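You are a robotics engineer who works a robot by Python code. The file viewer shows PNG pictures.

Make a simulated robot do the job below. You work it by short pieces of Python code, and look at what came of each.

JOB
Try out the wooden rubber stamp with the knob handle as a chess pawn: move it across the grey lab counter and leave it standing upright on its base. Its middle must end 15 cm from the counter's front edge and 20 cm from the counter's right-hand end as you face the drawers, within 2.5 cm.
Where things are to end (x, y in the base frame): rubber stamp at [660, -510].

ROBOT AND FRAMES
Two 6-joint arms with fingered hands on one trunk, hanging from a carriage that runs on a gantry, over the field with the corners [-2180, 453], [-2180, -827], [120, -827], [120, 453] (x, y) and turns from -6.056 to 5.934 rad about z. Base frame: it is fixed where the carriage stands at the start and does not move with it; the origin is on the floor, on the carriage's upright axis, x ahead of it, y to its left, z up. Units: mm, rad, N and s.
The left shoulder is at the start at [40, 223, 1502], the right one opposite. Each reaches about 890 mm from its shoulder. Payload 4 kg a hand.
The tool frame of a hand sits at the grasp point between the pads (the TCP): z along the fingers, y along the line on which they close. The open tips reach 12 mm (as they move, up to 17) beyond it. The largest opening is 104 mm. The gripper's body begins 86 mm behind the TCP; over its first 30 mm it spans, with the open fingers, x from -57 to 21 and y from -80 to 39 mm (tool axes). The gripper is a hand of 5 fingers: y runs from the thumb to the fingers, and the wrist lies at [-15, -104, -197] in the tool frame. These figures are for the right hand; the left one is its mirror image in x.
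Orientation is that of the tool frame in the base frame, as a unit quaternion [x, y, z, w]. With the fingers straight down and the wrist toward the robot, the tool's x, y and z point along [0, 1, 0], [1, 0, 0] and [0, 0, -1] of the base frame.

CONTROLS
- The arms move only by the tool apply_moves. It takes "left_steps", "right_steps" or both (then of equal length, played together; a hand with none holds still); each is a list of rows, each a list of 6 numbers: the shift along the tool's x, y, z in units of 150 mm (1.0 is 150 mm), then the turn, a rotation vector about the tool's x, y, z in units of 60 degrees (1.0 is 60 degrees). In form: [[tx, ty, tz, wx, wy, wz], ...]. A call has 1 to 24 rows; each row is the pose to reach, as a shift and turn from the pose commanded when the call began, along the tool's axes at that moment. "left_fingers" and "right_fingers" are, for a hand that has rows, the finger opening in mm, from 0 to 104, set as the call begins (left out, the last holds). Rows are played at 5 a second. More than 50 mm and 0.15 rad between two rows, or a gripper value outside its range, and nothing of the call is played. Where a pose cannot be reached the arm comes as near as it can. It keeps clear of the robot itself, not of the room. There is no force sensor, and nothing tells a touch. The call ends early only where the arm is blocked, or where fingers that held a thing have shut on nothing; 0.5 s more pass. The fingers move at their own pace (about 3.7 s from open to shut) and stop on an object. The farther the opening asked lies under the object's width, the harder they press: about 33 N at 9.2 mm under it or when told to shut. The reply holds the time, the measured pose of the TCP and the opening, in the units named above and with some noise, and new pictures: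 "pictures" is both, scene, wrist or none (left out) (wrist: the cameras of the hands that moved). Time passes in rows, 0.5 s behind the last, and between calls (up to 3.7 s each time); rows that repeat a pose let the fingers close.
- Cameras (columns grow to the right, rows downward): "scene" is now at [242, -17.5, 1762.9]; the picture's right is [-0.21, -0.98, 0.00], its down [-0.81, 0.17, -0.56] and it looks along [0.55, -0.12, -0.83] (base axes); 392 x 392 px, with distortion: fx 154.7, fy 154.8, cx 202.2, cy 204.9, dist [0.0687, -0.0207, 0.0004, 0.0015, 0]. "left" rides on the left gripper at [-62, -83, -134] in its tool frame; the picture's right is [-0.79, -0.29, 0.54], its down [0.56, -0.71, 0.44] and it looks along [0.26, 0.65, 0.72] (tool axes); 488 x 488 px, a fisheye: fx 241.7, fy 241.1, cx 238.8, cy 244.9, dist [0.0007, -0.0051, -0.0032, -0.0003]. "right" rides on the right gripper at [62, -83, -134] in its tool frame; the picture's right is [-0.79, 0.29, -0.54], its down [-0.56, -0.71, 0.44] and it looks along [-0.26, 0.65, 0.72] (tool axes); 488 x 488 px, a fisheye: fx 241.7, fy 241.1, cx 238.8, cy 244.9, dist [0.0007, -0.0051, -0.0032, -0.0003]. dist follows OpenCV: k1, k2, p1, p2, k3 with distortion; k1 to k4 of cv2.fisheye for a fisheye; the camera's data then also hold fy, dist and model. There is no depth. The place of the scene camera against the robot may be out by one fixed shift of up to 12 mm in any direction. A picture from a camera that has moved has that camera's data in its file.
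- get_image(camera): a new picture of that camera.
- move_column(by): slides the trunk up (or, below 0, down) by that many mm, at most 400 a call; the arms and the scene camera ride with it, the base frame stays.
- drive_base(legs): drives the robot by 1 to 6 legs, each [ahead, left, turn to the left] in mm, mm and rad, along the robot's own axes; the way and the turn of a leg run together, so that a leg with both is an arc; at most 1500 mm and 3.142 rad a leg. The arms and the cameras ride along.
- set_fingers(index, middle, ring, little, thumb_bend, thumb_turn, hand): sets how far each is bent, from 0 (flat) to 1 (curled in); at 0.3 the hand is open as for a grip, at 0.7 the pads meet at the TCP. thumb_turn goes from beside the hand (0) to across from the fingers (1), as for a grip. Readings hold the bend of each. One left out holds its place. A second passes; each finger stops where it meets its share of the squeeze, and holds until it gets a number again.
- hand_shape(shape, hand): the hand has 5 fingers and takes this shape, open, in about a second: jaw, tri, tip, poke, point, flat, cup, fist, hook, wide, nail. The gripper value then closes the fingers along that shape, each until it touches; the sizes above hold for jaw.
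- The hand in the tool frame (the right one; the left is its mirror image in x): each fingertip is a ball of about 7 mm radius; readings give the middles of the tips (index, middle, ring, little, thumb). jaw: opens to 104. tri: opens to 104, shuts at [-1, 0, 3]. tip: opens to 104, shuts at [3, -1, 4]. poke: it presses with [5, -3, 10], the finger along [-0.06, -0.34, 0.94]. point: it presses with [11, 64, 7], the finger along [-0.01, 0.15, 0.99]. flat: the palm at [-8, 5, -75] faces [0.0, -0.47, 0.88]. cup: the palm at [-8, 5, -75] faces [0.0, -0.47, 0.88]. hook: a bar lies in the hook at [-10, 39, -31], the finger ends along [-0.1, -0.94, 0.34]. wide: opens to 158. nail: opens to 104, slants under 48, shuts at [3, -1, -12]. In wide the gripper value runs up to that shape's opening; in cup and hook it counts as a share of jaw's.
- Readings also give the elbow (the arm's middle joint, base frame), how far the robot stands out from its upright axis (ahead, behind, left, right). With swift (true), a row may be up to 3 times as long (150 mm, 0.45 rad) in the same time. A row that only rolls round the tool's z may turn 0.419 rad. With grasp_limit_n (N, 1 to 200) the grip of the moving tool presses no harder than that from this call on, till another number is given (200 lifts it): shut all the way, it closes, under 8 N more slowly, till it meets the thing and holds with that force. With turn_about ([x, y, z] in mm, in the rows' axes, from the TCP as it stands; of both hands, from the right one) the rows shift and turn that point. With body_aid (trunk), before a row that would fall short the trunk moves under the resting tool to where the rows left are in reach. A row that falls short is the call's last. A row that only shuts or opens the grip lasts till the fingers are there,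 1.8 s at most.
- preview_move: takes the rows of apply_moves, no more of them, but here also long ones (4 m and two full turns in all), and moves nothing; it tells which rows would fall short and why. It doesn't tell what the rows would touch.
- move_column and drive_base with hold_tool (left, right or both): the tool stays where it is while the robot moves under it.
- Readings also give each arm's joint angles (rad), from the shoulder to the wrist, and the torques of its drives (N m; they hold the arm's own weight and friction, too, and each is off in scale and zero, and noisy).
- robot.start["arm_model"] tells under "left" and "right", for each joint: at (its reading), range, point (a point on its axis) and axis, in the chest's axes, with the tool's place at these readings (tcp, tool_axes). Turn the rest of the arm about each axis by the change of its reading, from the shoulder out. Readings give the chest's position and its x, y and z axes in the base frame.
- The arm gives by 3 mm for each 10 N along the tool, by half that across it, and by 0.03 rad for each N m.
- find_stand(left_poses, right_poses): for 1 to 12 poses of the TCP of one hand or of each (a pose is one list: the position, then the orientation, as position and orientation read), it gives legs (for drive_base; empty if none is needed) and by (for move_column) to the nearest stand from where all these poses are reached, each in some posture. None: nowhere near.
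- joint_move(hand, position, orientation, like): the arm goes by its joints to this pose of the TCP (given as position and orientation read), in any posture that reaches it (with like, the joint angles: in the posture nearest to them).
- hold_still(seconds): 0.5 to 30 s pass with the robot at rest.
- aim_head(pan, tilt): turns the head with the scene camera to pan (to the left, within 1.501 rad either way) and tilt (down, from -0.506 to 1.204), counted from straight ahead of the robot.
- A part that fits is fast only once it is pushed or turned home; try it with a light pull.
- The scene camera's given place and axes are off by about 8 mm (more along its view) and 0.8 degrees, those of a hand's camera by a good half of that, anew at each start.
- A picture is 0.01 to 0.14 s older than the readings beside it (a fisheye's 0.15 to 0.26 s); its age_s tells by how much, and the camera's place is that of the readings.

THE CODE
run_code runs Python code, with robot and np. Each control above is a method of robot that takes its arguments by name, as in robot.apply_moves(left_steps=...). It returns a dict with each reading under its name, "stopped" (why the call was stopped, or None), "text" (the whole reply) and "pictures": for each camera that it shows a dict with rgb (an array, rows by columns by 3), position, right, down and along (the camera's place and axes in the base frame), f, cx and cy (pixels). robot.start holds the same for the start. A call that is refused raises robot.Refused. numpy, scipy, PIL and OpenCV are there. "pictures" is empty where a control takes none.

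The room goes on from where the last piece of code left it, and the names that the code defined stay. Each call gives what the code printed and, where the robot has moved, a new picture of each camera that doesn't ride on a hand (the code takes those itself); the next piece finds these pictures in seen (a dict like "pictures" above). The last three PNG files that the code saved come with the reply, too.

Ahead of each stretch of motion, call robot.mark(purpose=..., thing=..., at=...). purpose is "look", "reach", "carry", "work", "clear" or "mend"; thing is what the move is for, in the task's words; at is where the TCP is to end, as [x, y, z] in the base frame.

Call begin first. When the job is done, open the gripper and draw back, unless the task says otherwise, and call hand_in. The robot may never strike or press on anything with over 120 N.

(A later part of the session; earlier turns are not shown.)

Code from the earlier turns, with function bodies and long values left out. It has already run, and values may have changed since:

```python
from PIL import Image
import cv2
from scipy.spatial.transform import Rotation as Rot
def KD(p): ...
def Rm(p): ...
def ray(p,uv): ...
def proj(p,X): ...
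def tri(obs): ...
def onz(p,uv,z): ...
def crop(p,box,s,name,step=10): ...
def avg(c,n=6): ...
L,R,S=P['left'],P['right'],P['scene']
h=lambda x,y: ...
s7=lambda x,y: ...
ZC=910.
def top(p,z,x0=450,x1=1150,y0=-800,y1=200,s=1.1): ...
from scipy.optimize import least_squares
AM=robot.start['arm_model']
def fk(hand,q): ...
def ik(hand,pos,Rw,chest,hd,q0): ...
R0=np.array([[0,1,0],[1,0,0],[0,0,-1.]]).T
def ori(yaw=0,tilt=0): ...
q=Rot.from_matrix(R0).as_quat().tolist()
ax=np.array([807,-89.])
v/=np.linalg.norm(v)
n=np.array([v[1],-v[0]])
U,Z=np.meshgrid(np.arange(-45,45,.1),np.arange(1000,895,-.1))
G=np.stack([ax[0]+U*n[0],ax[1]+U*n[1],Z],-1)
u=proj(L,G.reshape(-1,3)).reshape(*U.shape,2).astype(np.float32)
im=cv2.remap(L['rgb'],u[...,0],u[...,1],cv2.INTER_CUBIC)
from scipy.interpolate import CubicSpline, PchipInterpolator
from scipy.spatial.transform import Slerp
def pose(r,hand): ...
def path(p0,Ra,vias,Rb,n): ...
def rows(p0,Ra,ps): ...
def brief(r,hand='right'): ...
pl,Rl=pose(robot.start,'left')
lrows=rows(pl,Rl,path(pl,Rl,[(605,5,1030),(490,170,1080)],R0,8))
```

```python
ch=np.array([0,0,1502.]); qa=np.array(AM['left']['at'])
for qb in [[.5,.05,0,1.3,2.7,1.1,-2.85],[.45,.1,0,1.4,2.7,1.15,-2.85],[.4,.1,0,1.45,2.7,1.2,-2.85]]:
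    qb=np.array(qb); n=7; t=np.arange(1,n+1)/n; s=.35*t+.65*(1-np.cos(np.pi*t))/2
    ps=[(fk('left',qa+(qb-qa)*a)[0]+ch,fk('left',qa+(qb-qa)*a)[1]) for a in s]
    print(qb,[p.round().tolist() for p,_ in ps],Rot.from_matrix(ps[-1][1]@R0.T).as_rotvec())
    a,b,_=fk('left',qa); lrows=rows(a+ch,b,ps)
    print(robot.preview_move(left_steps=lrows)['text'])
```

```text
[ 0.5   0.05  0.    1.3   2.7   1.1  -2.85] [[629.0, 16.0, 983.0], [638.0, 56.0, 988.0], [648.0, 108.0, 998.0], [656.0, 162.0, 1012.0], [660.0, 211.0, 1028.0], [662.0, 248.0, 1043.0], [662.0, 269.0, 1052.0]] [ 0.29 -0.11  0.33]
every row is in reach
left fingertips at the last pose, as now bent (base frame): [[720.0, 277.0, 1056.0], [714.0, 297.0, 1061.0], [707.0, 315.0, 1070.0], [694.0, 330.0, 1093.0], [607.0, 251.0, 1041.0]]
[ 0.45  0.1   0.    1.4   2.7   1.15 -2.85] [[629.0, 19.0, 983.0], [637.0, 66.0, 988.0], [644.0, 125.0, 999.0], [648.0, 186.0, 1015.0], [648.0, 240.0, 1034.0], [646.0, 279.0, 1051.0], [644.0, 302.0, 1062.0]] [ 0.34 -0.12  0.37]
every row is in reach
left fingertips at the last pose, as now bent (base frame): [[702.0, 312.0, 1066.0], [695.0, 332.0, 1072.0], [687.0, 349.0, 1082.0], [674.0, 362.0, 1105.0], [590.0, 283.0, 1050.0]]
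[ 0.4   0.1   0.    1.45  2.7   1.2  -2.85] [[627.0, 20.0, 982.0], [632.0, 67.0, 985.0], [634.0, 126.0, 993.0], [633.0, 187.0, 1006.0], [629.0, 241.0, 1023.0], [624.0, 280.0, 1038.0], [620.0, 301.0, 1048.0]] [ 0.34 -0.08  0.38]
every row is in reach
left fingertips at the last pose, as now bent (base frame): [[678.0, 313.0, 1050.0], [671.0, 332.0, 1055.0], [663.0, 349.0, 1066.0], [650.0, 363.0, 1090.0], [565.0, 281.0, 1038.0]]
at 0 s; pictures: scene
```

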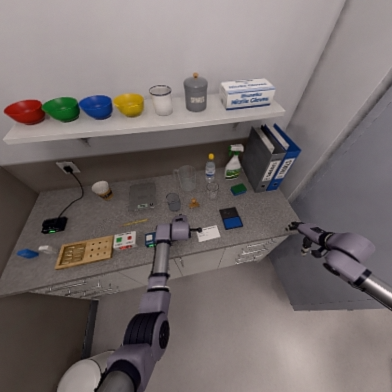

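```python
qm=np.array([.52,-.24,0,1.17,2.75,1.05,-2.92]); qb=np.array([.48,-.05,0,1.42,2.72,1.25,-2.88])
sp=PchipInterpolator([0,.36,1],np.array([qa,qm,qb]))
n=7; t=np.arange(1,n+1)/n; s=np.clip(.35*t+.65*(1-np.cos(np.pi*t))/2,0,1)
ps=[(fk('left',sp(a))[0]+ch,fk('left',sp(a))[1]) for a in s]
print([p.round().tolist() for p,_ in ps],Rot.from_matrix(ps[-1][1]@R0.T).as_rotvec())
a,b,_=fk('left',qa); lrows=rows(a+ch,b,ps)
print(np.linalg.norm(np.diff(np.r_[np.zeros((1,6)),lrows][:,:3],axis=0),axis=1)*150)
print(robot.preview_move(left_steps=lrows)['text'])
```

```text
[[630.0, 3.0, 995.0], [639.0, 25.0, 1015.0], [647.0, 58.0, 1036.0], [651.0, 99.0, 1053.0], [650.0, 142.0, 1064.0], [646.0, 178.0, 1070.0], [642.0, 201.0, 1073.0]] [ 0.2  -0.05  0.32]
[19.02 31.66 39.28 44.34 44.82 37.37 22.89]
every row is in reach
left fingertips at the last pose, as now bent (base frame): [[701.0, 209.0, 1073.0], [695.0, 229.0, 1076.0], [689.0, 248.0, 1084.0], [677.0, 265.0, 1105.0], [586.0, 183.0, 1067.0]]
at 0 s; pictures: scene
```

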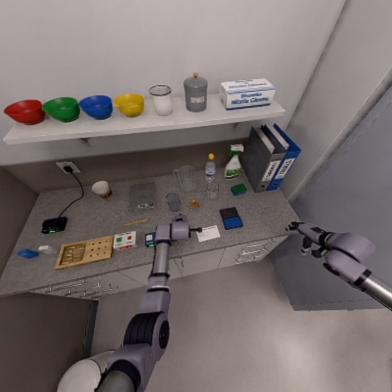

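```python
robot.mark(purpose='clear',thing='left hand out of the way to the rubber stamp',at=[642,201,1073])
r=robot.apply_moves(left_steps=lrows); brief(r,'left')
assert r['stopped'] is None and r['left_position'][2]>1055
robot.mark(purpose='reach',thing='rubber stamp',at=[621,-387,1085])
r=robot.drive_base(legs=[[110,-18,0.22]]); brief(r); print(r['left_position'])
R1=avg('right',3)
Image.fromarray(R1['rgb']).resize((976,976),Image.LANCZOS).save('r.png')
print(proj(R1,[807,-89,971]))
```

```text
stopped None
t 1.9
left_position [641.3, 201.5, 1072.8]
left_orientation [0.584, 0.805, 0.089, -0.051]
left_grip_width 103.7
left_bend [0.3, 0.3, 0.3, 0.3, 0.3, 0.98]
left_fingertips [[-11.4, 57.7, 3.0], [10.3, 59.3, 4.4], [31.1, 59.3, -0.3], [54.0, 55.3, -18.3], [-0.8, -59.2, 2.5]]
left_joint angles [0.478, -0.049, 0.0, 1.422, 2.719, 1.248, -2.88]
left_joint torques [24.78, -1.49, -2.04, 8.71, 0.24, -1.27, -0.05]
left_elbow [225.8, 205.5, 1209.7]
robot x, y, heading [-0.9, 1.8, 0.003]
chest position [-1.2, -1.7, 1502.7]
stopped None
t 3.4
right_position [621.8, -388.3, 1086.4]
right_orientation [0.625, 0.781, 0.0, 0.0]
right_grip_width 103.9
right_bend [0.3, 0.3, 0.3, 0.3, 0.3, 0.98]
right_fingertips [[11.4, 58.2, 2.2], [-9.6, 58.7, 4.4], [-30.6, 59.1, 0.1], [-55.1, 54.7, -18.0], [0.2, -58.3, 2.5]]
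right_joint angles [-0.469, 1.14, 0.0, 1.983, 0.649, -0.724, 0.581]
right_joint torques [5.27, 10.14, 0.15, 5.83, -1.03, 0.6, 0.08]
right_elbow [230.4, -530.3, 1360.4]
robot x, y, heading [108.8, -7.3, 0.218]
chest position [110.4, -6.4, 1501.5]
[693.0, 332.6, 1072.8]
[[128.53 111.7 ]]
at 3 s; pictures: scene, r.png
```

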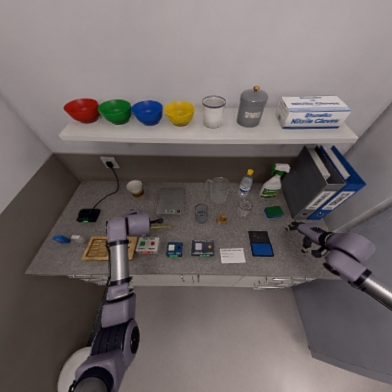

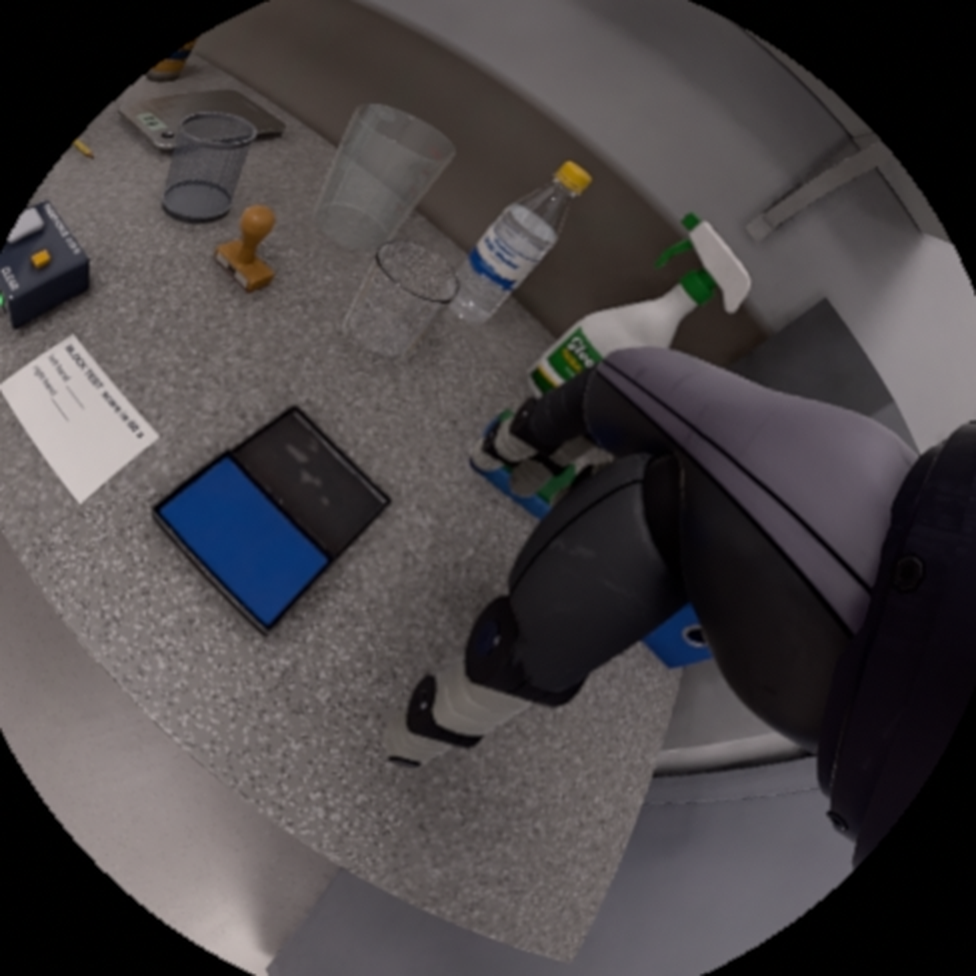

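```python
print('corner',onz(R1,h(572,960),ZC),'right edge',onz(R1,h(652,775),ZC),'front',onz(R1,h(250,810),ZC))
print('knob',tri([(L,(250,130.5)),(R,(123.6,64.2)),(R1,h(258,222))]))
p,Ra=pose(r,'right')
ps=path(p,Ra,[(705,-225,1078),(783,-105,1052),(803,-89,1022)],R0,14)
rr=rows(p,Ra,ps); pv=robot.preview_move(right_steps=rr)['text']; print(pv)
assert 'every row is in reach' in pv
robot.mark(purpose='reach',thing='rubber stamp',at=[806,-89,969])
robot.hand_shape(shape='tri',hand='right')
r=robot.apply_moves(right_steps=rr,right_fingers=62); brief(r)
cmd=ps[-1]
R2=avg('right',4)
Image.fromarray(R2['rgb']).resize((976,976),Image.LANCZOS).save('r.png')
u=proj(R2,[806,-89,972])[0]; print(u)
crop(R2,(int(u[0])-60,int(u[1])-45,int(u[0])+50,int(u[1])+75),8,'c.png');
```

```text
corner [ 516.8 -702.1  910. ] right edge [ 716.3 -703.   910. ] front [ 509.5 -407.3  910. ]
knob (array([805.4, -88.4, 973.3]), [0.4, 1.7, 1.3])
every row is in reach
right fingertips at the last pose, as now bent (base frame): [[860.0, -78.0, 1018.0], [861.0, -99.0, 1017.0], [861.0, -120.0, 1021.0], [858.0, -144.0, 1039.0], [743.0, -89.0, 1019.0]]
stopped None
t 7.5
right_position [803.3, -89.6, 1020.9]
right_orientation [0.706, 0.709, -0.001, 0.001]
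right_grip_width 62.2
right_bend [0.46, 0.46, 0.95, 0.96, 0.47, 1.0]
right_fingertips [[9.3, 38.3, 3.7], [-9.2, 38.5, 4.6], [-25.8, -7.9, -55.3], [-42.0, -9.7, -62.5], [0.4, -38.9, 3.1]]
right_joint angles [0.536, -0.113, 0.0, 1.072, -0.293, -0.993, 0.326]
right_joint torques [17.73, -1.3, 0.11, 11.87, -1.1, 0.72, 0.14]
right_elbow [385.5, -134.2, 1221.4]
robot x, y, heading [112.2, -5.5, 0.221]
chest position [110.8, -6.5, 1501.5]
[206.99 306.61]
at 8 s; pictures: scene, r.png, c.png
```

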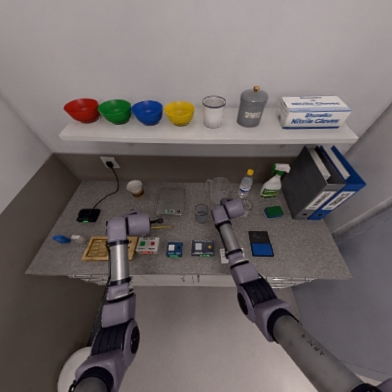

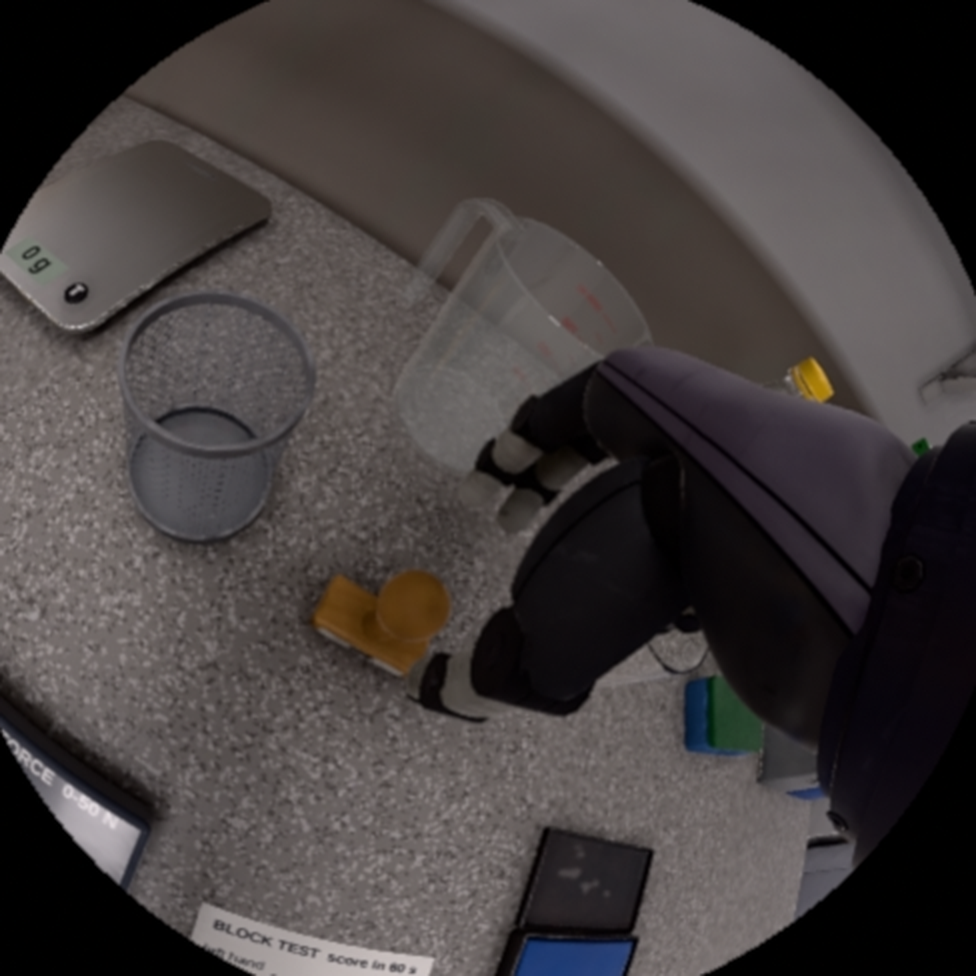

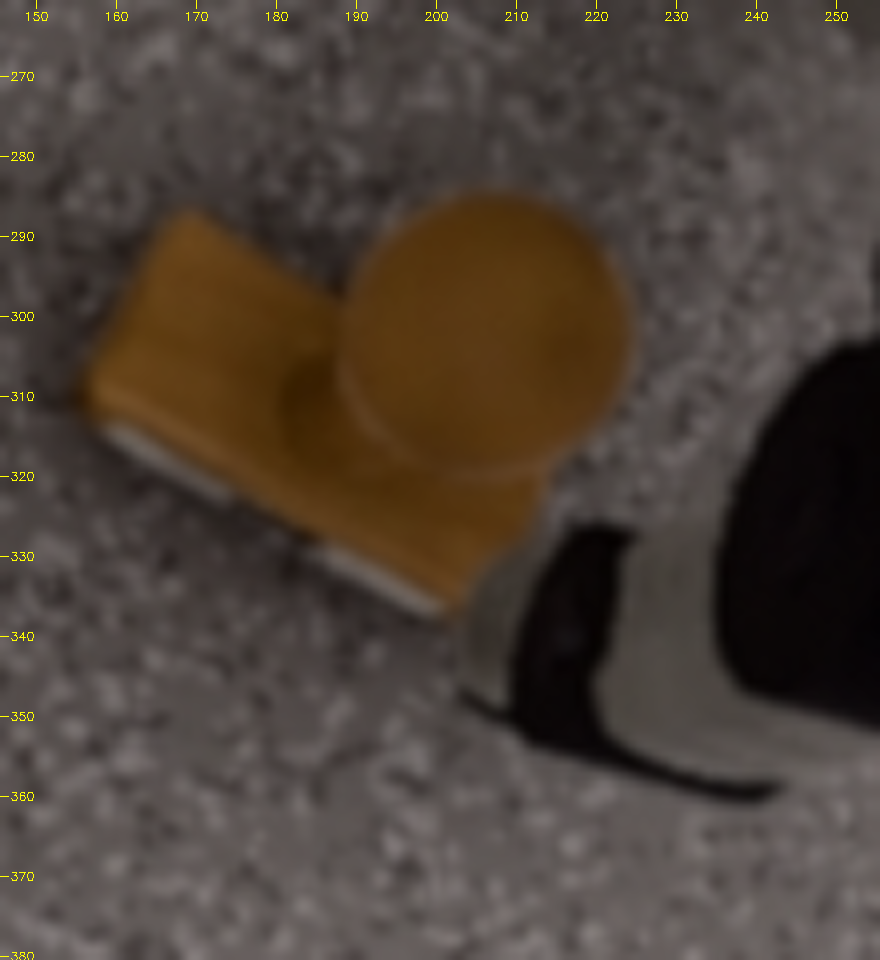

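```python
k2=(206,302.3)
print(tri([(L,(250,130.5)),(R1,h(258,222)),(R2,k2)]),tri([(R1,h(258,222)),(R2,k2)]),tri([(L,(250,130.5)),(R2,k2)]),onz(R2,k2,972))
p,Ra=pose(r,'right')
tips=p+np.array(r['right_fingertips'])@Ra.T
Q=dict(R2); Q['rgb']=(255*(R2['rgb']/255.)**.6).astype(np.uint8)
im=crop(Q,(180,210,300,370),6,'c.png')
for X in tips[[0,1,4]]:
    u=proj(R2,X)[0]; rad=7/np.linalg.norm(X-R2['position'])*241.7
    cv2.circle(im,(int((u[0]-180+.5)*6),int((u[1]-210+.5)*6)),int(rad*6),(0,255,0),1)
Image.fromarray(im).save('c.png')
L2=avg('left',3); Image.fromarray(L2['rgb']).resize((976,976),Image.LANCZOS).save('l.png')
```

```text
(array([809. , -87.7, 971.5]), [1.3, 0.5, 1.0]) (array([809.4, -86.8, 971.1]), [0.2, 0.2]) (array([810.1, -88.1, 970.6]), [1.0, 1.0]) [809.1 -86.6 972. ]
at 8 s; pictures: c.png, l.png
```

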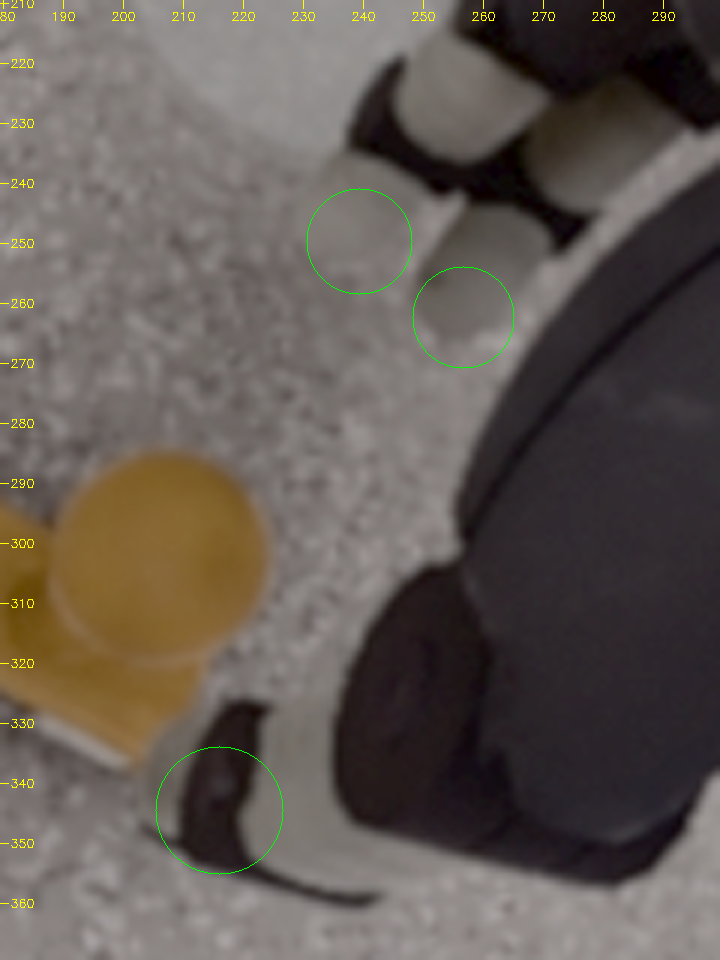

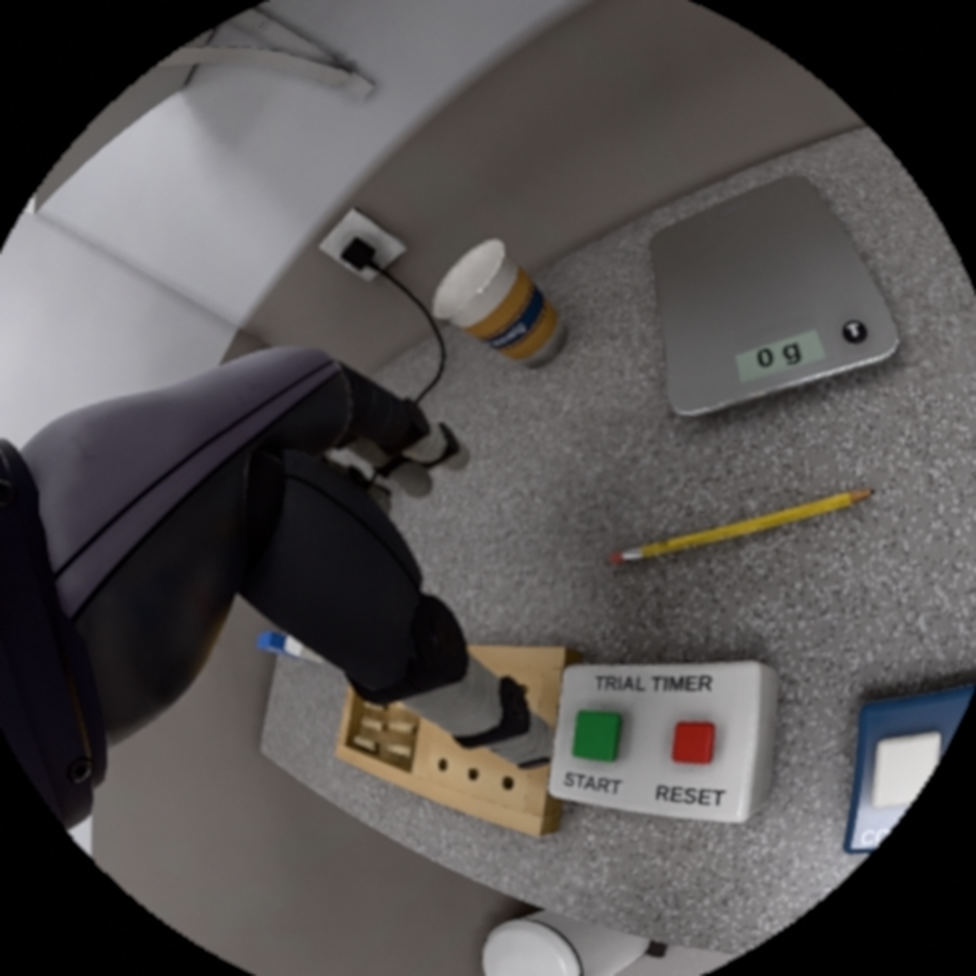

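```python
print(onz(R2,(207,306.3),972))
G=np.array([806.5,-88.5,970.])
ps=path(cmd[0],cmd[1],[(806,-88.5,998),G],R0,4)
r=robot.apply_moves(right_steps=rows(*cmd,ps)); cmd=ps[-1]; print(r['stopped'],r['right_position'])
assert r['stopped'] is None
r=robot.apply_moves(right_steps=[[0]*6],right_fingers=0,grasp_limit_n=12); brief(r); print(r['text'][:300])
R3=avg('right',3); rG=r
Image.fromarray((255*(R3['rgb']/255.)**.7).astype(np.uint8)).resize((976,976),Image.LANCZOS).save('r.png')
```

```text
[806.3 -88.9 972. ]
None [806.5, -87.7, 970.7]
stopped None
t 11.2
right_position [806.2, -87.6, 970.4]
right_orientation [0.706, 0.709, -0.001, 0.001]
right_grip_width 23.5
right_bend [0.64, 0.62, 0.98, 0.99, 0.59, 1.0]
right_fingertips [[7.4, 16.3, 4.3], [-9.3, 16.6, 4.6], [-25.6, -7.2, -60.3], [-42.7, -9.9, -64.4], [0.2, -21.4, 3.2]]
right_joint angles [0.567, -0.103, 0.0, 0.845, -0.328, -0.805, 0.398]
right_joint torques [18.41, -1.39, 0.18, 11.7, -1.02, 0.64, 0.1]
right_elbow [394.2, -131.3, 1228.3]
robot x, y, heading [112.2, -5.5, 0.221]
chest position [110.8, -6.4, 1501.4]
t: 11.2
left_position: [693.3, 332.7, 1072.7]
left_orientation: [0.491, 0.865, 0.084, -0.06]
left_grip_width: 103.7
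left_shape: jaw
left_bend: [0.3, 0.3, 0.3, 0.3, 0.3, 0.98]
left_fingertips: [[-11.4, 57.7, 3.0], [10.3, 59.3, 4.4], [31.1, 59.3, -0.3], [54.0, 55.3, -18.3], [-0.8, -59.2, 2.5]]
left_jo
at 11 s; pictures: scene, r.png
```

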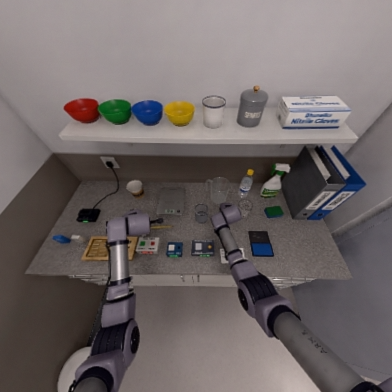

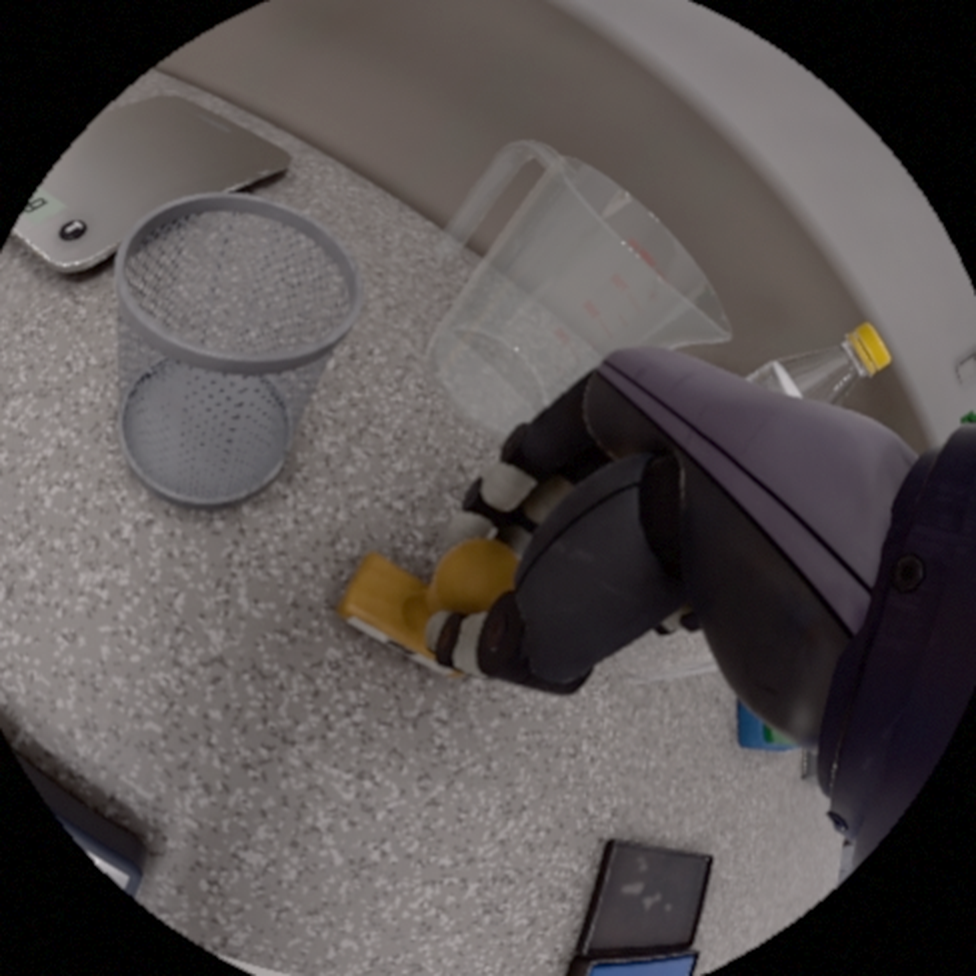

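```python
ps=path(cmd[0],cmd[1],[(805,-89,997),(765,-125,1028),(700,-290,1032),(663,-480,1018),(660,-509,988)],R0,18)
rr=rows(*cmd,ps); pv=robot.preview_move(right_steps=rr)['text']; print(pv)
assert 'every row is in reach' in pv
robot.mark(purpose='carry',thing='rubber stamp',at=[660,-509,970])
r=robot.apply_moves(right_steps=rr); cmd=ps[-1]; brief(r)
R4=avg('right',3)
g=lambda p:dict(p,rgb=(255*(p['rgb']/255.)**.7).astype(np.uint8))
Image.fromarray(g(R4)['rgb']).resize((976,976),Image.LANCZOS).save('r.png')
a=crop(g(R3),(155,245,275,355),6,'c.png'); b=crop(g(R4),(155,245,275,355),6,'c.png'); Image.fromarray(np.hstack([a,b])).save('c.png')
```

```text
every row is in reach
right fingertips at the last pose, as now bent (base frame): [[676.0, -502.0, 983.0], [677.0, -519.0, 983.0], [653.0, -535.0, 1047.0], [650.0, -551.0, 1052.0], [639.0, -509.0, 984.0]]
stopped stopped in row 11 (right hand): the held thing left the tool; the commanded pose is now the measured one
t 13.9
right_position [693.5, -318.9, 1030.2]
right_orientation [0.706, 0.709, 0.0, 0.002]
right_grip_width 0.2
right_bend [0.7, 0.7, 0.95, 0.96, 0.69, 1.0]
right_fingertips [[6.7, 7.2, 4.1], [-10.1, 5.7, 3.9], [-25.4, -6.8, -54.5], [-42.2, -9.9, -61.2], [-0.3, -9.1, 2.3]]
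right_joint angles [0.04, 0.44, 0.0, 1.709, 0.26, -1.115, 0.304]
right_joint torques [10.15, 6.0, 0.22, 10.32, -1.07, 0.52, 0.09]
right_elbow [272.4, -345.0, 1193.1]
robot x, y, heading [112.2, -5.5, 0.221]
chest position [110.9, -6.2, 1501.5]
at 14 s; pictures: scene, r.png, c.png
```

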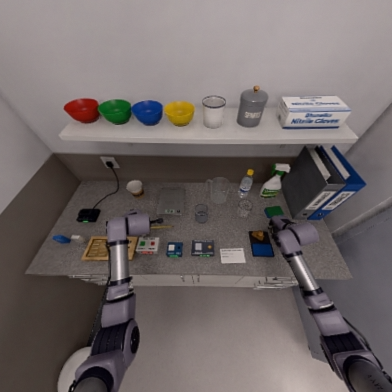

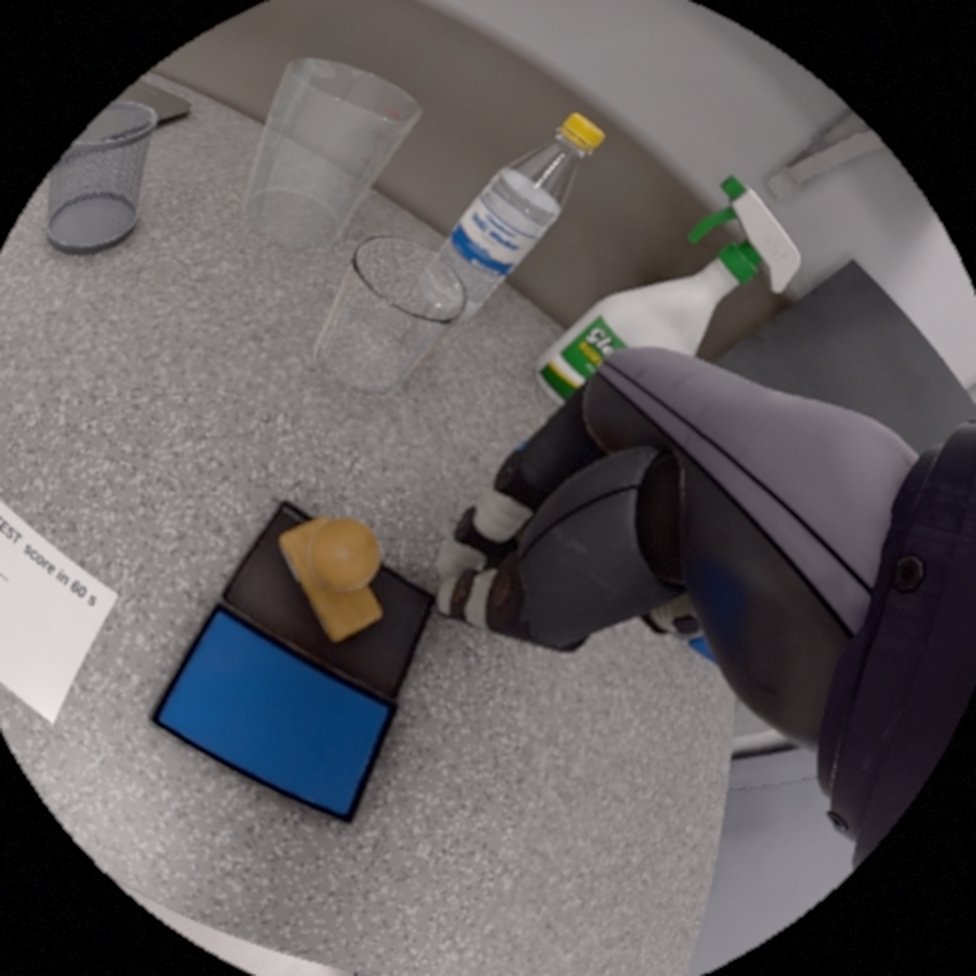

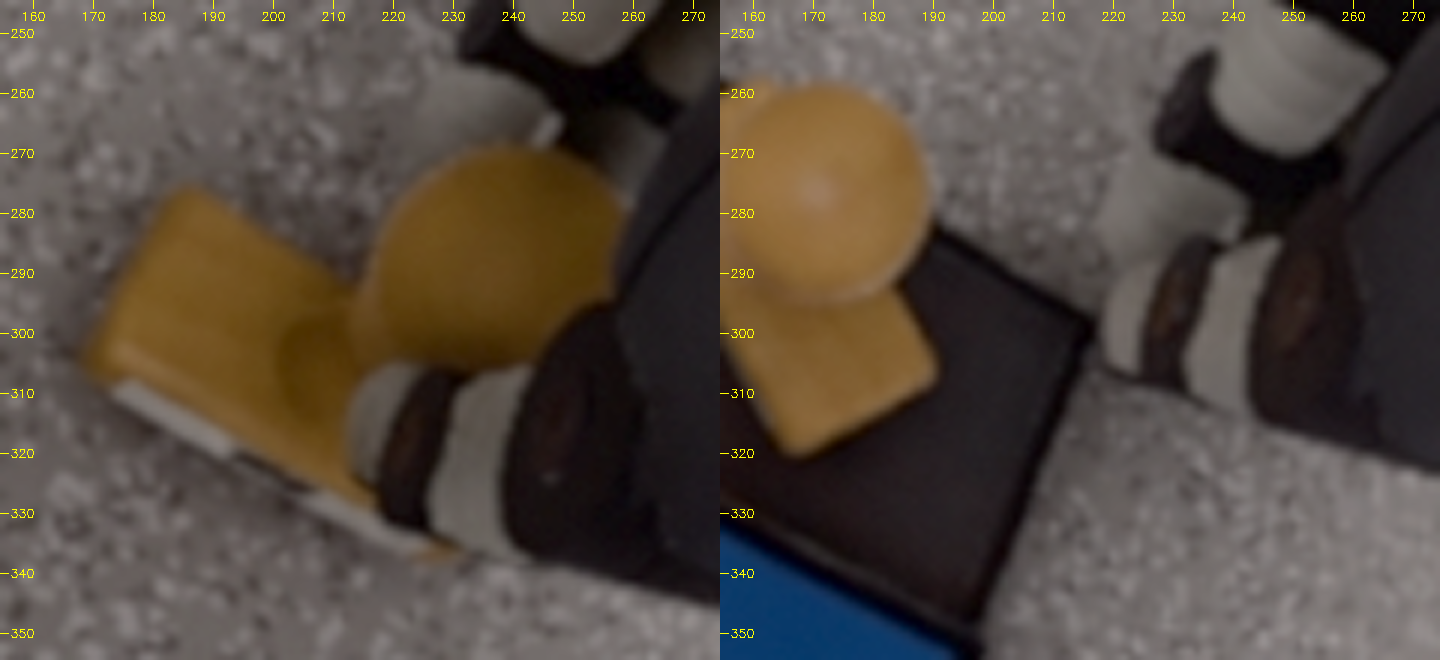

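```python
R4=avg('right',5); S4=avg('scene',6)
crop(g(R4),(105,235,225,360),8,'c.png')
crop(g(S4),(225,205,305,270),12,'s.png')
Image.fromarray(top(g(R4),915,x0=550,x1=950,y0=-500,y1=0,s=2)).save('r.png')
```

```text
at 14 s; pictures: c.png, s.png, r.png
```

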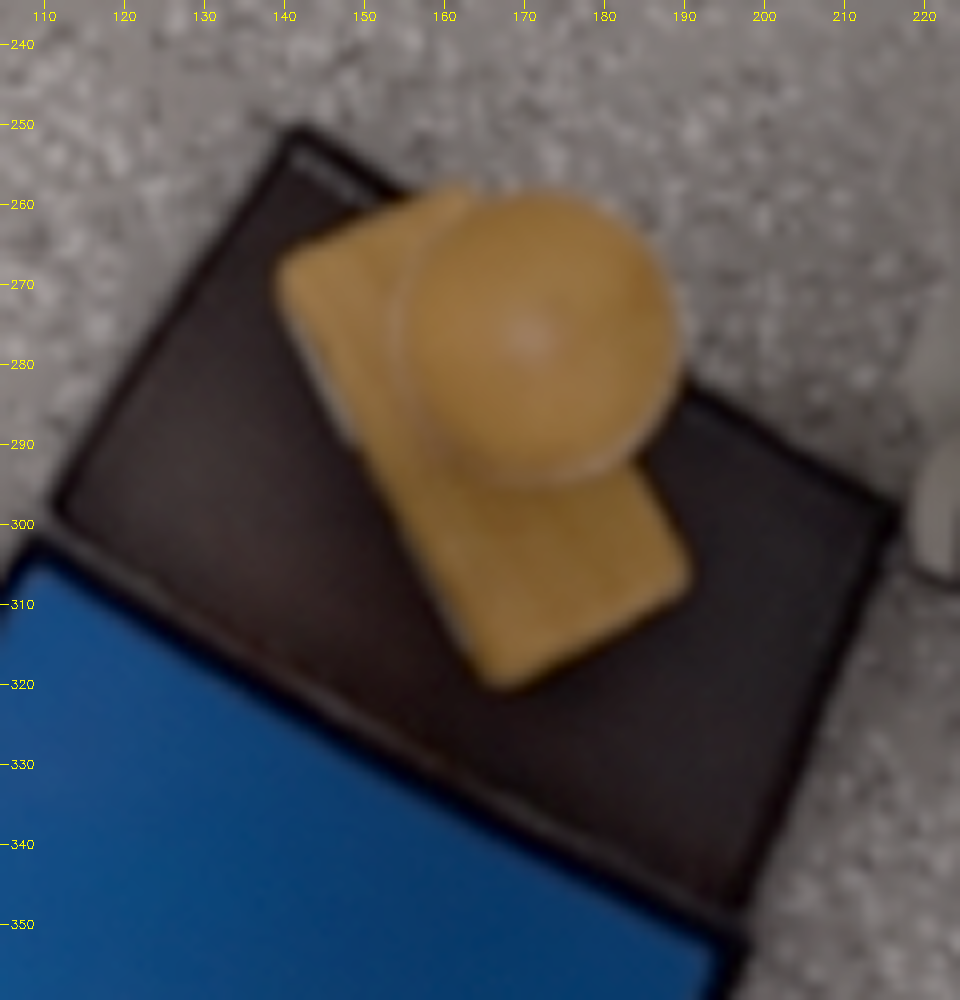

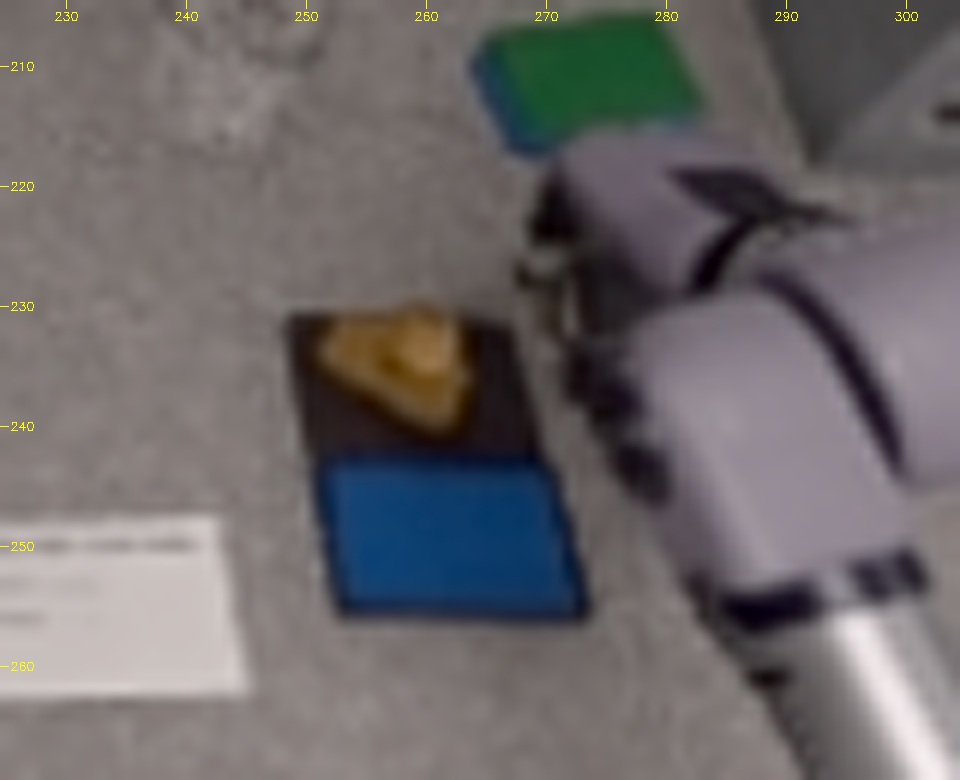

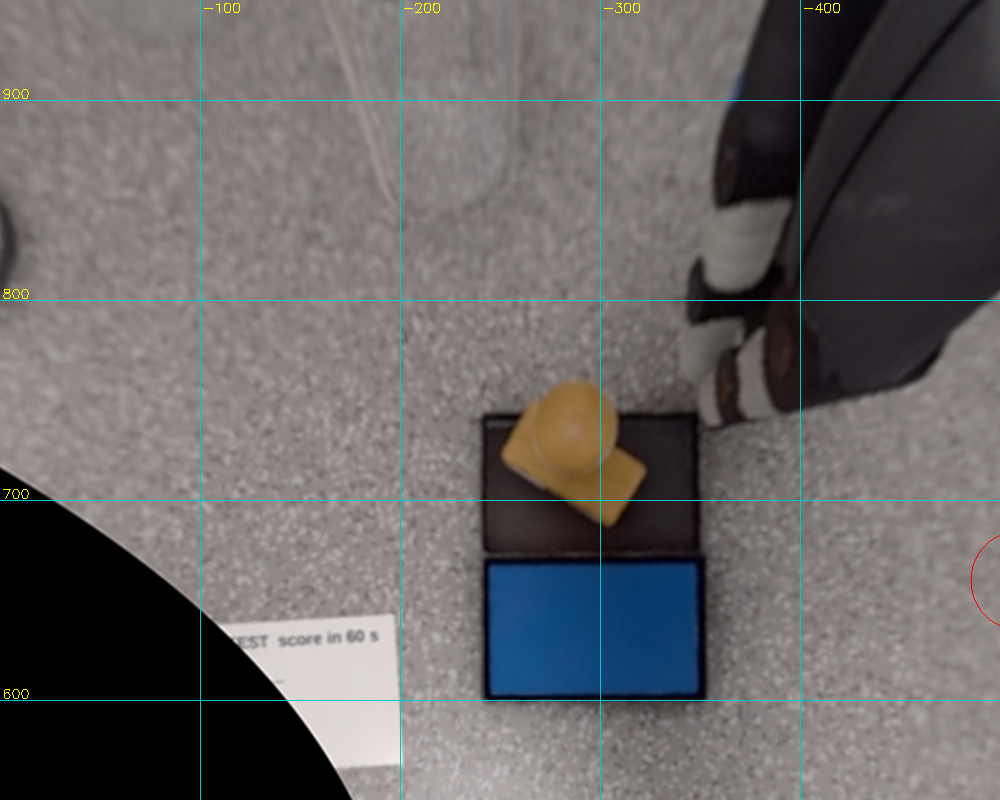

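```python
c=lambda u:(u[0]+.7,u[1]+3)   # camera offset seen on the fingertips
for z in (926,928,930):
    A=[onz(R2,c(u),z) for u in [(168.5,285.5),(155.5,310),(203,337.5)]]
    B=[onz(R4,c(u),z) for u in [(162,257),(138,268),(166,322),(192,307.5)]]
    print(z,'before',(A[0]+A[2])/2,np.linalg.norm(A[0]-A[1]).round(1),np.linalg.norm(A[1]-A[2]).round(1),'now',np.mean(B,0),np.linalg.norm(B[0]-B[1]).round(1),np.linalg.norm(B[2]-B[3]).round(1),np.linalg.norm(B[1]-B[2]).round(1),np.degrees(np.arctan2(*(B[1]-B[2])[:2])))
for z in (972,974,977): print(z,'before',onz(R2,c(k2),z),'now',onz(R4,c((171,277)),z), np.linalg.norm(onz(R2,k2,z)-R2['position']),np.linalg.norm(onz(R4,(171,277),z)-R4['position']))
print('pad before',onz(R1,h(296,406),916),onz(R1,h(391,500),916),'now',onz(R4,(142,250),916),onz(R4,(217.5,298),916))
print('card before',onz(R1,h(158,436),910.5),'now',onz(R4,h(118,595),910.5))
print('scene',onz(S4,(260.3,233),974),onz(S4,(257.5,235.5),928), 'lid corner',onz(S4,(248.2,230.8),916))
# profile from the earlier side view
def prof(p,ax):
    v=ax-p['position'][:2]; v/=np.linalg.norm(v); n=np.array([v[1],-v[0]])
    U,Z=np.meshgrid(np.arange(-40,40,.125),np.arange(1000,895,-.125))
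    G=np.stack([ax[0]+U*n[0],ax[1]+U*n[1],Z],-1)
    u=proj(p,G.reshape(-1,3)).reshape(*U.shape,2).astype(np.float32)
    im=cv2.remap(g(p)['rgb'],u[...,0],u[...,1],cv2.INTER_CUBIC)
    for z in range(900,1000,10): cv2.line(im,(0,(1000-z)*8),(900,(1000-z)*8),(0,200,200),1); cv2.putText(im,str(z),(2,(1000-z)*8-2),0,.5,(255,255,0),1)
    for a in range(-40,45,10): cv2.line(im,((a+40)*8,0),((a+40)*8,1050),(0,200,200),1)
    return im
Image.fromarray(np.hstack([prof(R,np.array([806.,-88.5])),prof(R1,np.array([806.,-88.5]))])).save('c.png')
```

```text
926 before [806.95 -87.05 926.  ] 30.3 56.4 now [ 710.65 -287.05  926.  ] 31.5 34.6 63.2 32.985852845668184
928 before [806.15 -86.55 928.  ] 30.0 56.0 now [ 709.8 -286.8  928. ] 31.3 34.3 62.6 33.0046832735452
930 before [805.4  -86.05 930.  ] 29.8 55.4 now [ 708.92 -286.55  930.  ] 31.0 34.0 62.1 32.9735877567909
972 before [807.  -88.3 972. ] now [ 704.  -281.8  972. ] 212.2893544198578 216.63224598383317
974 before [806.  -87.6 974. ] now [ 703.  -281.6  974. ] 210.01652315948857 214.37728424439
977 before [804.6 -86.6 977. ] now [ 701.5 -281.2  977. ] 206.51704530135038 211.01004715415803
pad before [ 744.9 -239.1  916. ] [ 745.9 -345.   916. ] now [ 742.1 -241.5  916. ] [ 743.5 -348.1  916. ]
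card before [ 643.5 -193.5  910.5] now [ 643.5 -195.7  910.5]
scene [ 704.1 -280.9  974. ] [ 709.1 -280.2  928. ] lid corner [ 742.6 -236.4  916. ]
at 14 s; pictures: c.png
```

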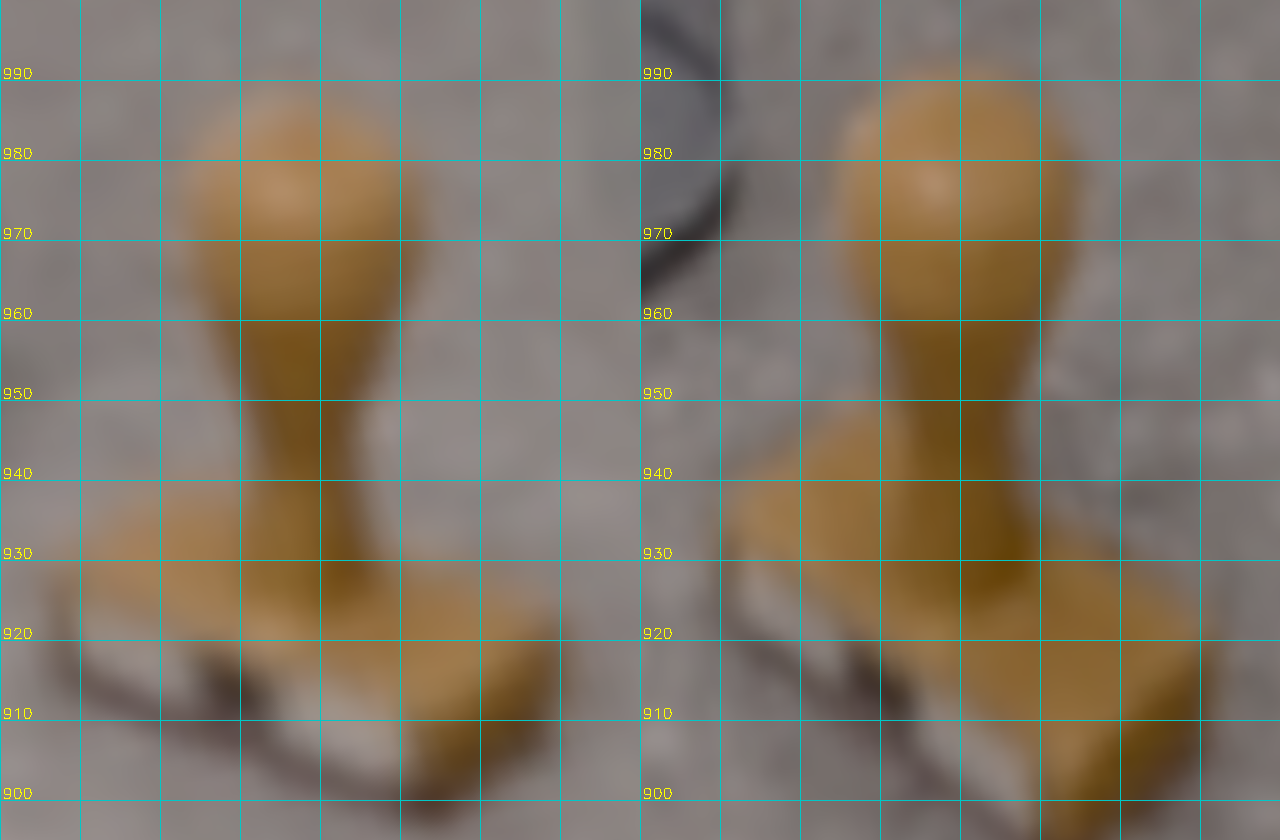

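```python
a=np.array([-.135,.08,.988]); a/=np.linalg.norm(a)
v=np.cross([0,0,1],a); Rt=Rot.from_rotvec(v/np.linalg.norm(v)*np.arccos(a[2])).as_matrix()@R0
G2=np.array([706.3,-283,954.5])
cmd=pose(r,'right')
ps=path(cmd[0],cmd[1],[G2+a*62+[0,-5,0],G2+a*35,G2],Rt,8)
rr=rows(*cmd,ps); pv=robot.preview_move(right_steps=rr)['text']; print(pv)
assert 'every row is in reach' in pv
robot.mark(purpose='mend',thing='rubber stamp',at=G2.tolist())
robot.hand_shape(shape='jaw',hand='right')
r=robot.apply_moves(right_steps=rr,right_fingers=48); cmd=ps[-1]; brief(r)
R5=avg('right',4)
Image.fromarray(g(R5)['rgb']).resize((976,976),Image.LANCZOS).save('r.png')
crop(g(R5),(160,220,310,370),6,'c.png');
```

```text
every row is in reach
right fingertips at the last pose, as now bent (base frame): [[711.0, -277.0, 951.0], [709.0, -293.0, 952.0], [691.0, -305.0, 1011.0], [687.0, -320.0, 1018.0], [700.0, -283.0, 951.0]]
stopped None
t 17.3
right_position [704.9, -283.2, 954.3]
right_orientation [0.704, 0.706, 0.019, 0.073]
right_grip_width 47.8
right_bend [0.51, 0.52, 0.51, 0.51, 0.51, 1.0]
right_fingertips [[8.6, 30.3, 4.2], [-10.0, 30.8, 3.7], [-29.4, 32.2, 1.0], [-50.4, 32.5, -12.1], [0.2, -32.6, 2.9]]
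right_joint angles [0.052, 0.222, 0.0, 1.456, -0.056, -0.771, 0.291]
right_joint torques [10.21, 3.36, 0.2, 11.69, -1.1, 0.82, 0.17]
right_elbow [265.2, -277.9, 1165.8]
robot x, y, heading [112.2, -5.6, 0.221]
chest position [110.8, -6.4, 1501.4]
at 17 s; pictures: scene, r.png, c.png
```

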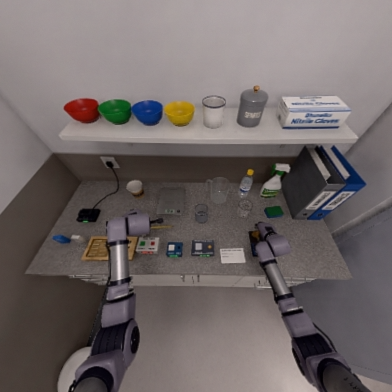

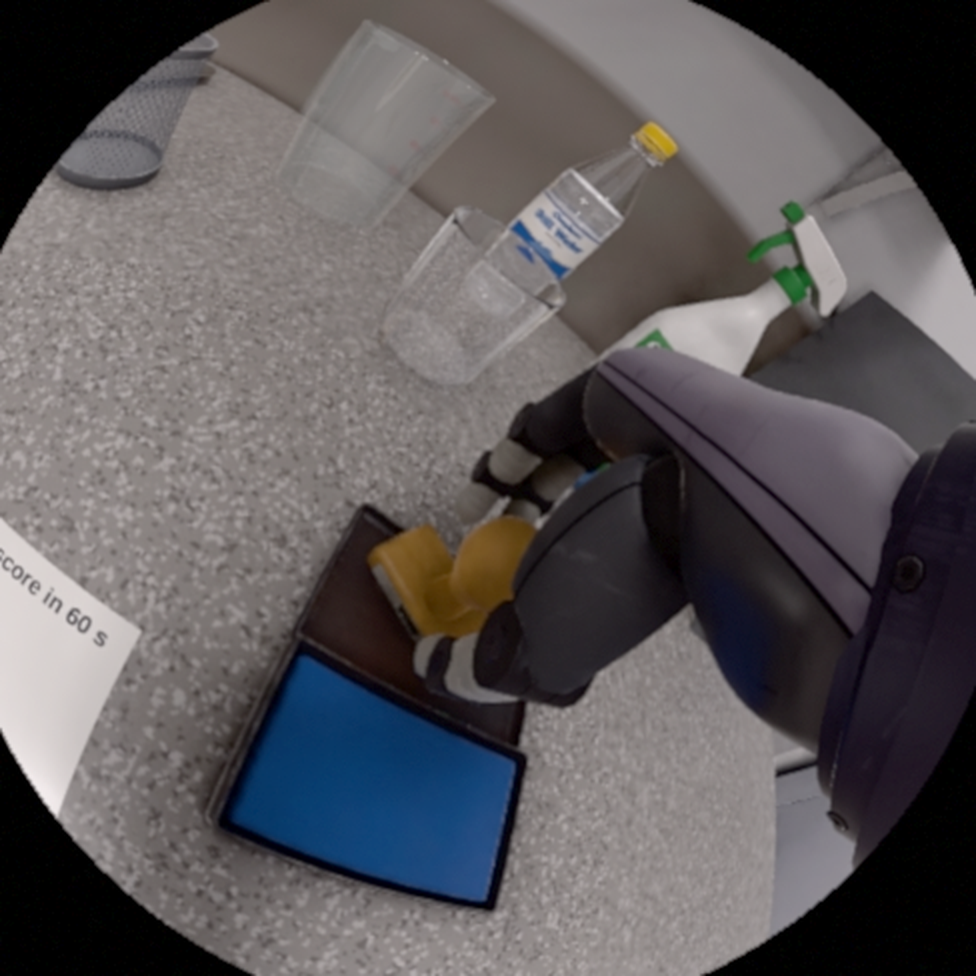

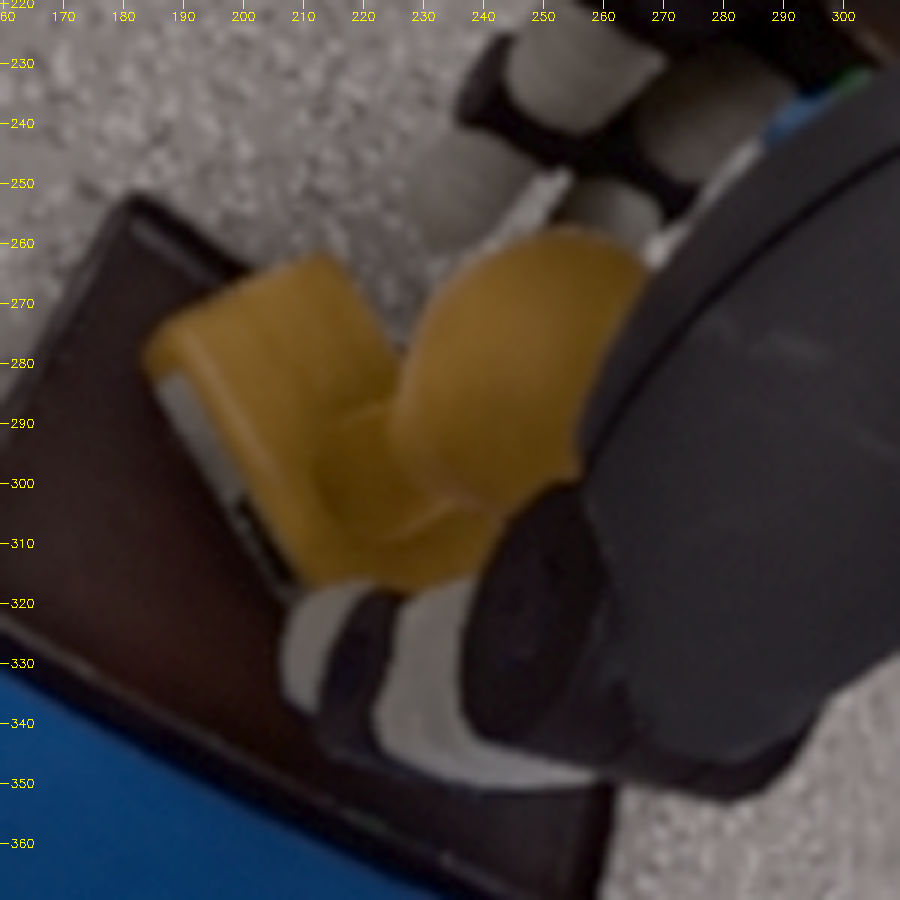

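```python
p,Ra=pose(r,'right'); T=lambda X:(Ra.T@(X-p)).round(1)
k5=(251,281.5)
X,e=tri([(R4,c((171,277))),(R5,c(k5))]); print('knob',X,e,T(X))
for u4,u5 in [((162,257),(214,260)),((138,268),(186,274)),((142,250),(182,251))]:
    X,e=tri([(R4,c(u4)),(R5,c(u5))]); print(X,e,T(X))
print('before knob',tri([(R2,c(k2)),(R3,c((239,290)))]),'corner',tri([(R2,c((168.5,285.5))),(R3,c((185,274)))]))
for z in (972,975,978): print(z,T(onz(R5,(k5[0]+1,k5[1]+4),z)))
for z in (929,932): print('neck foot',z,T(onz(R5,(222.5+1,298.5+4),z)))
```

```text
knob [ 706.2 -282.1  968. ] [0.3, 0.3] [  0.1   3.1 -13.5]
[ 740.  -267.6  928. ] [0.1, 0.1] [17.6 31.5 29.4]
[ 714.6 -252.1  923.4] [0.2, 0.2] [33.4  5.9 29.4]
[ 743.3 -243.7  908.7] [0.1, 0.1] [42.9 32.5 47.1]
before knob (array([806.2, -87.5, 973.9]), [0.2, 0.2]) corner (array([830.6, -61.1, 907.7]), [0.2, 0.2])
972 [  2.1  -0.5 -18.1]
975 [  4.   -2.9 -21.6]
978 [  5.7  -5.4 -25.1]
neck foot 929 [-1.4  1.8 25.9]
neck foot 932 [-0.1  0.1 22.6]
at 17 s; pictures: none, as the robot has not moved
```

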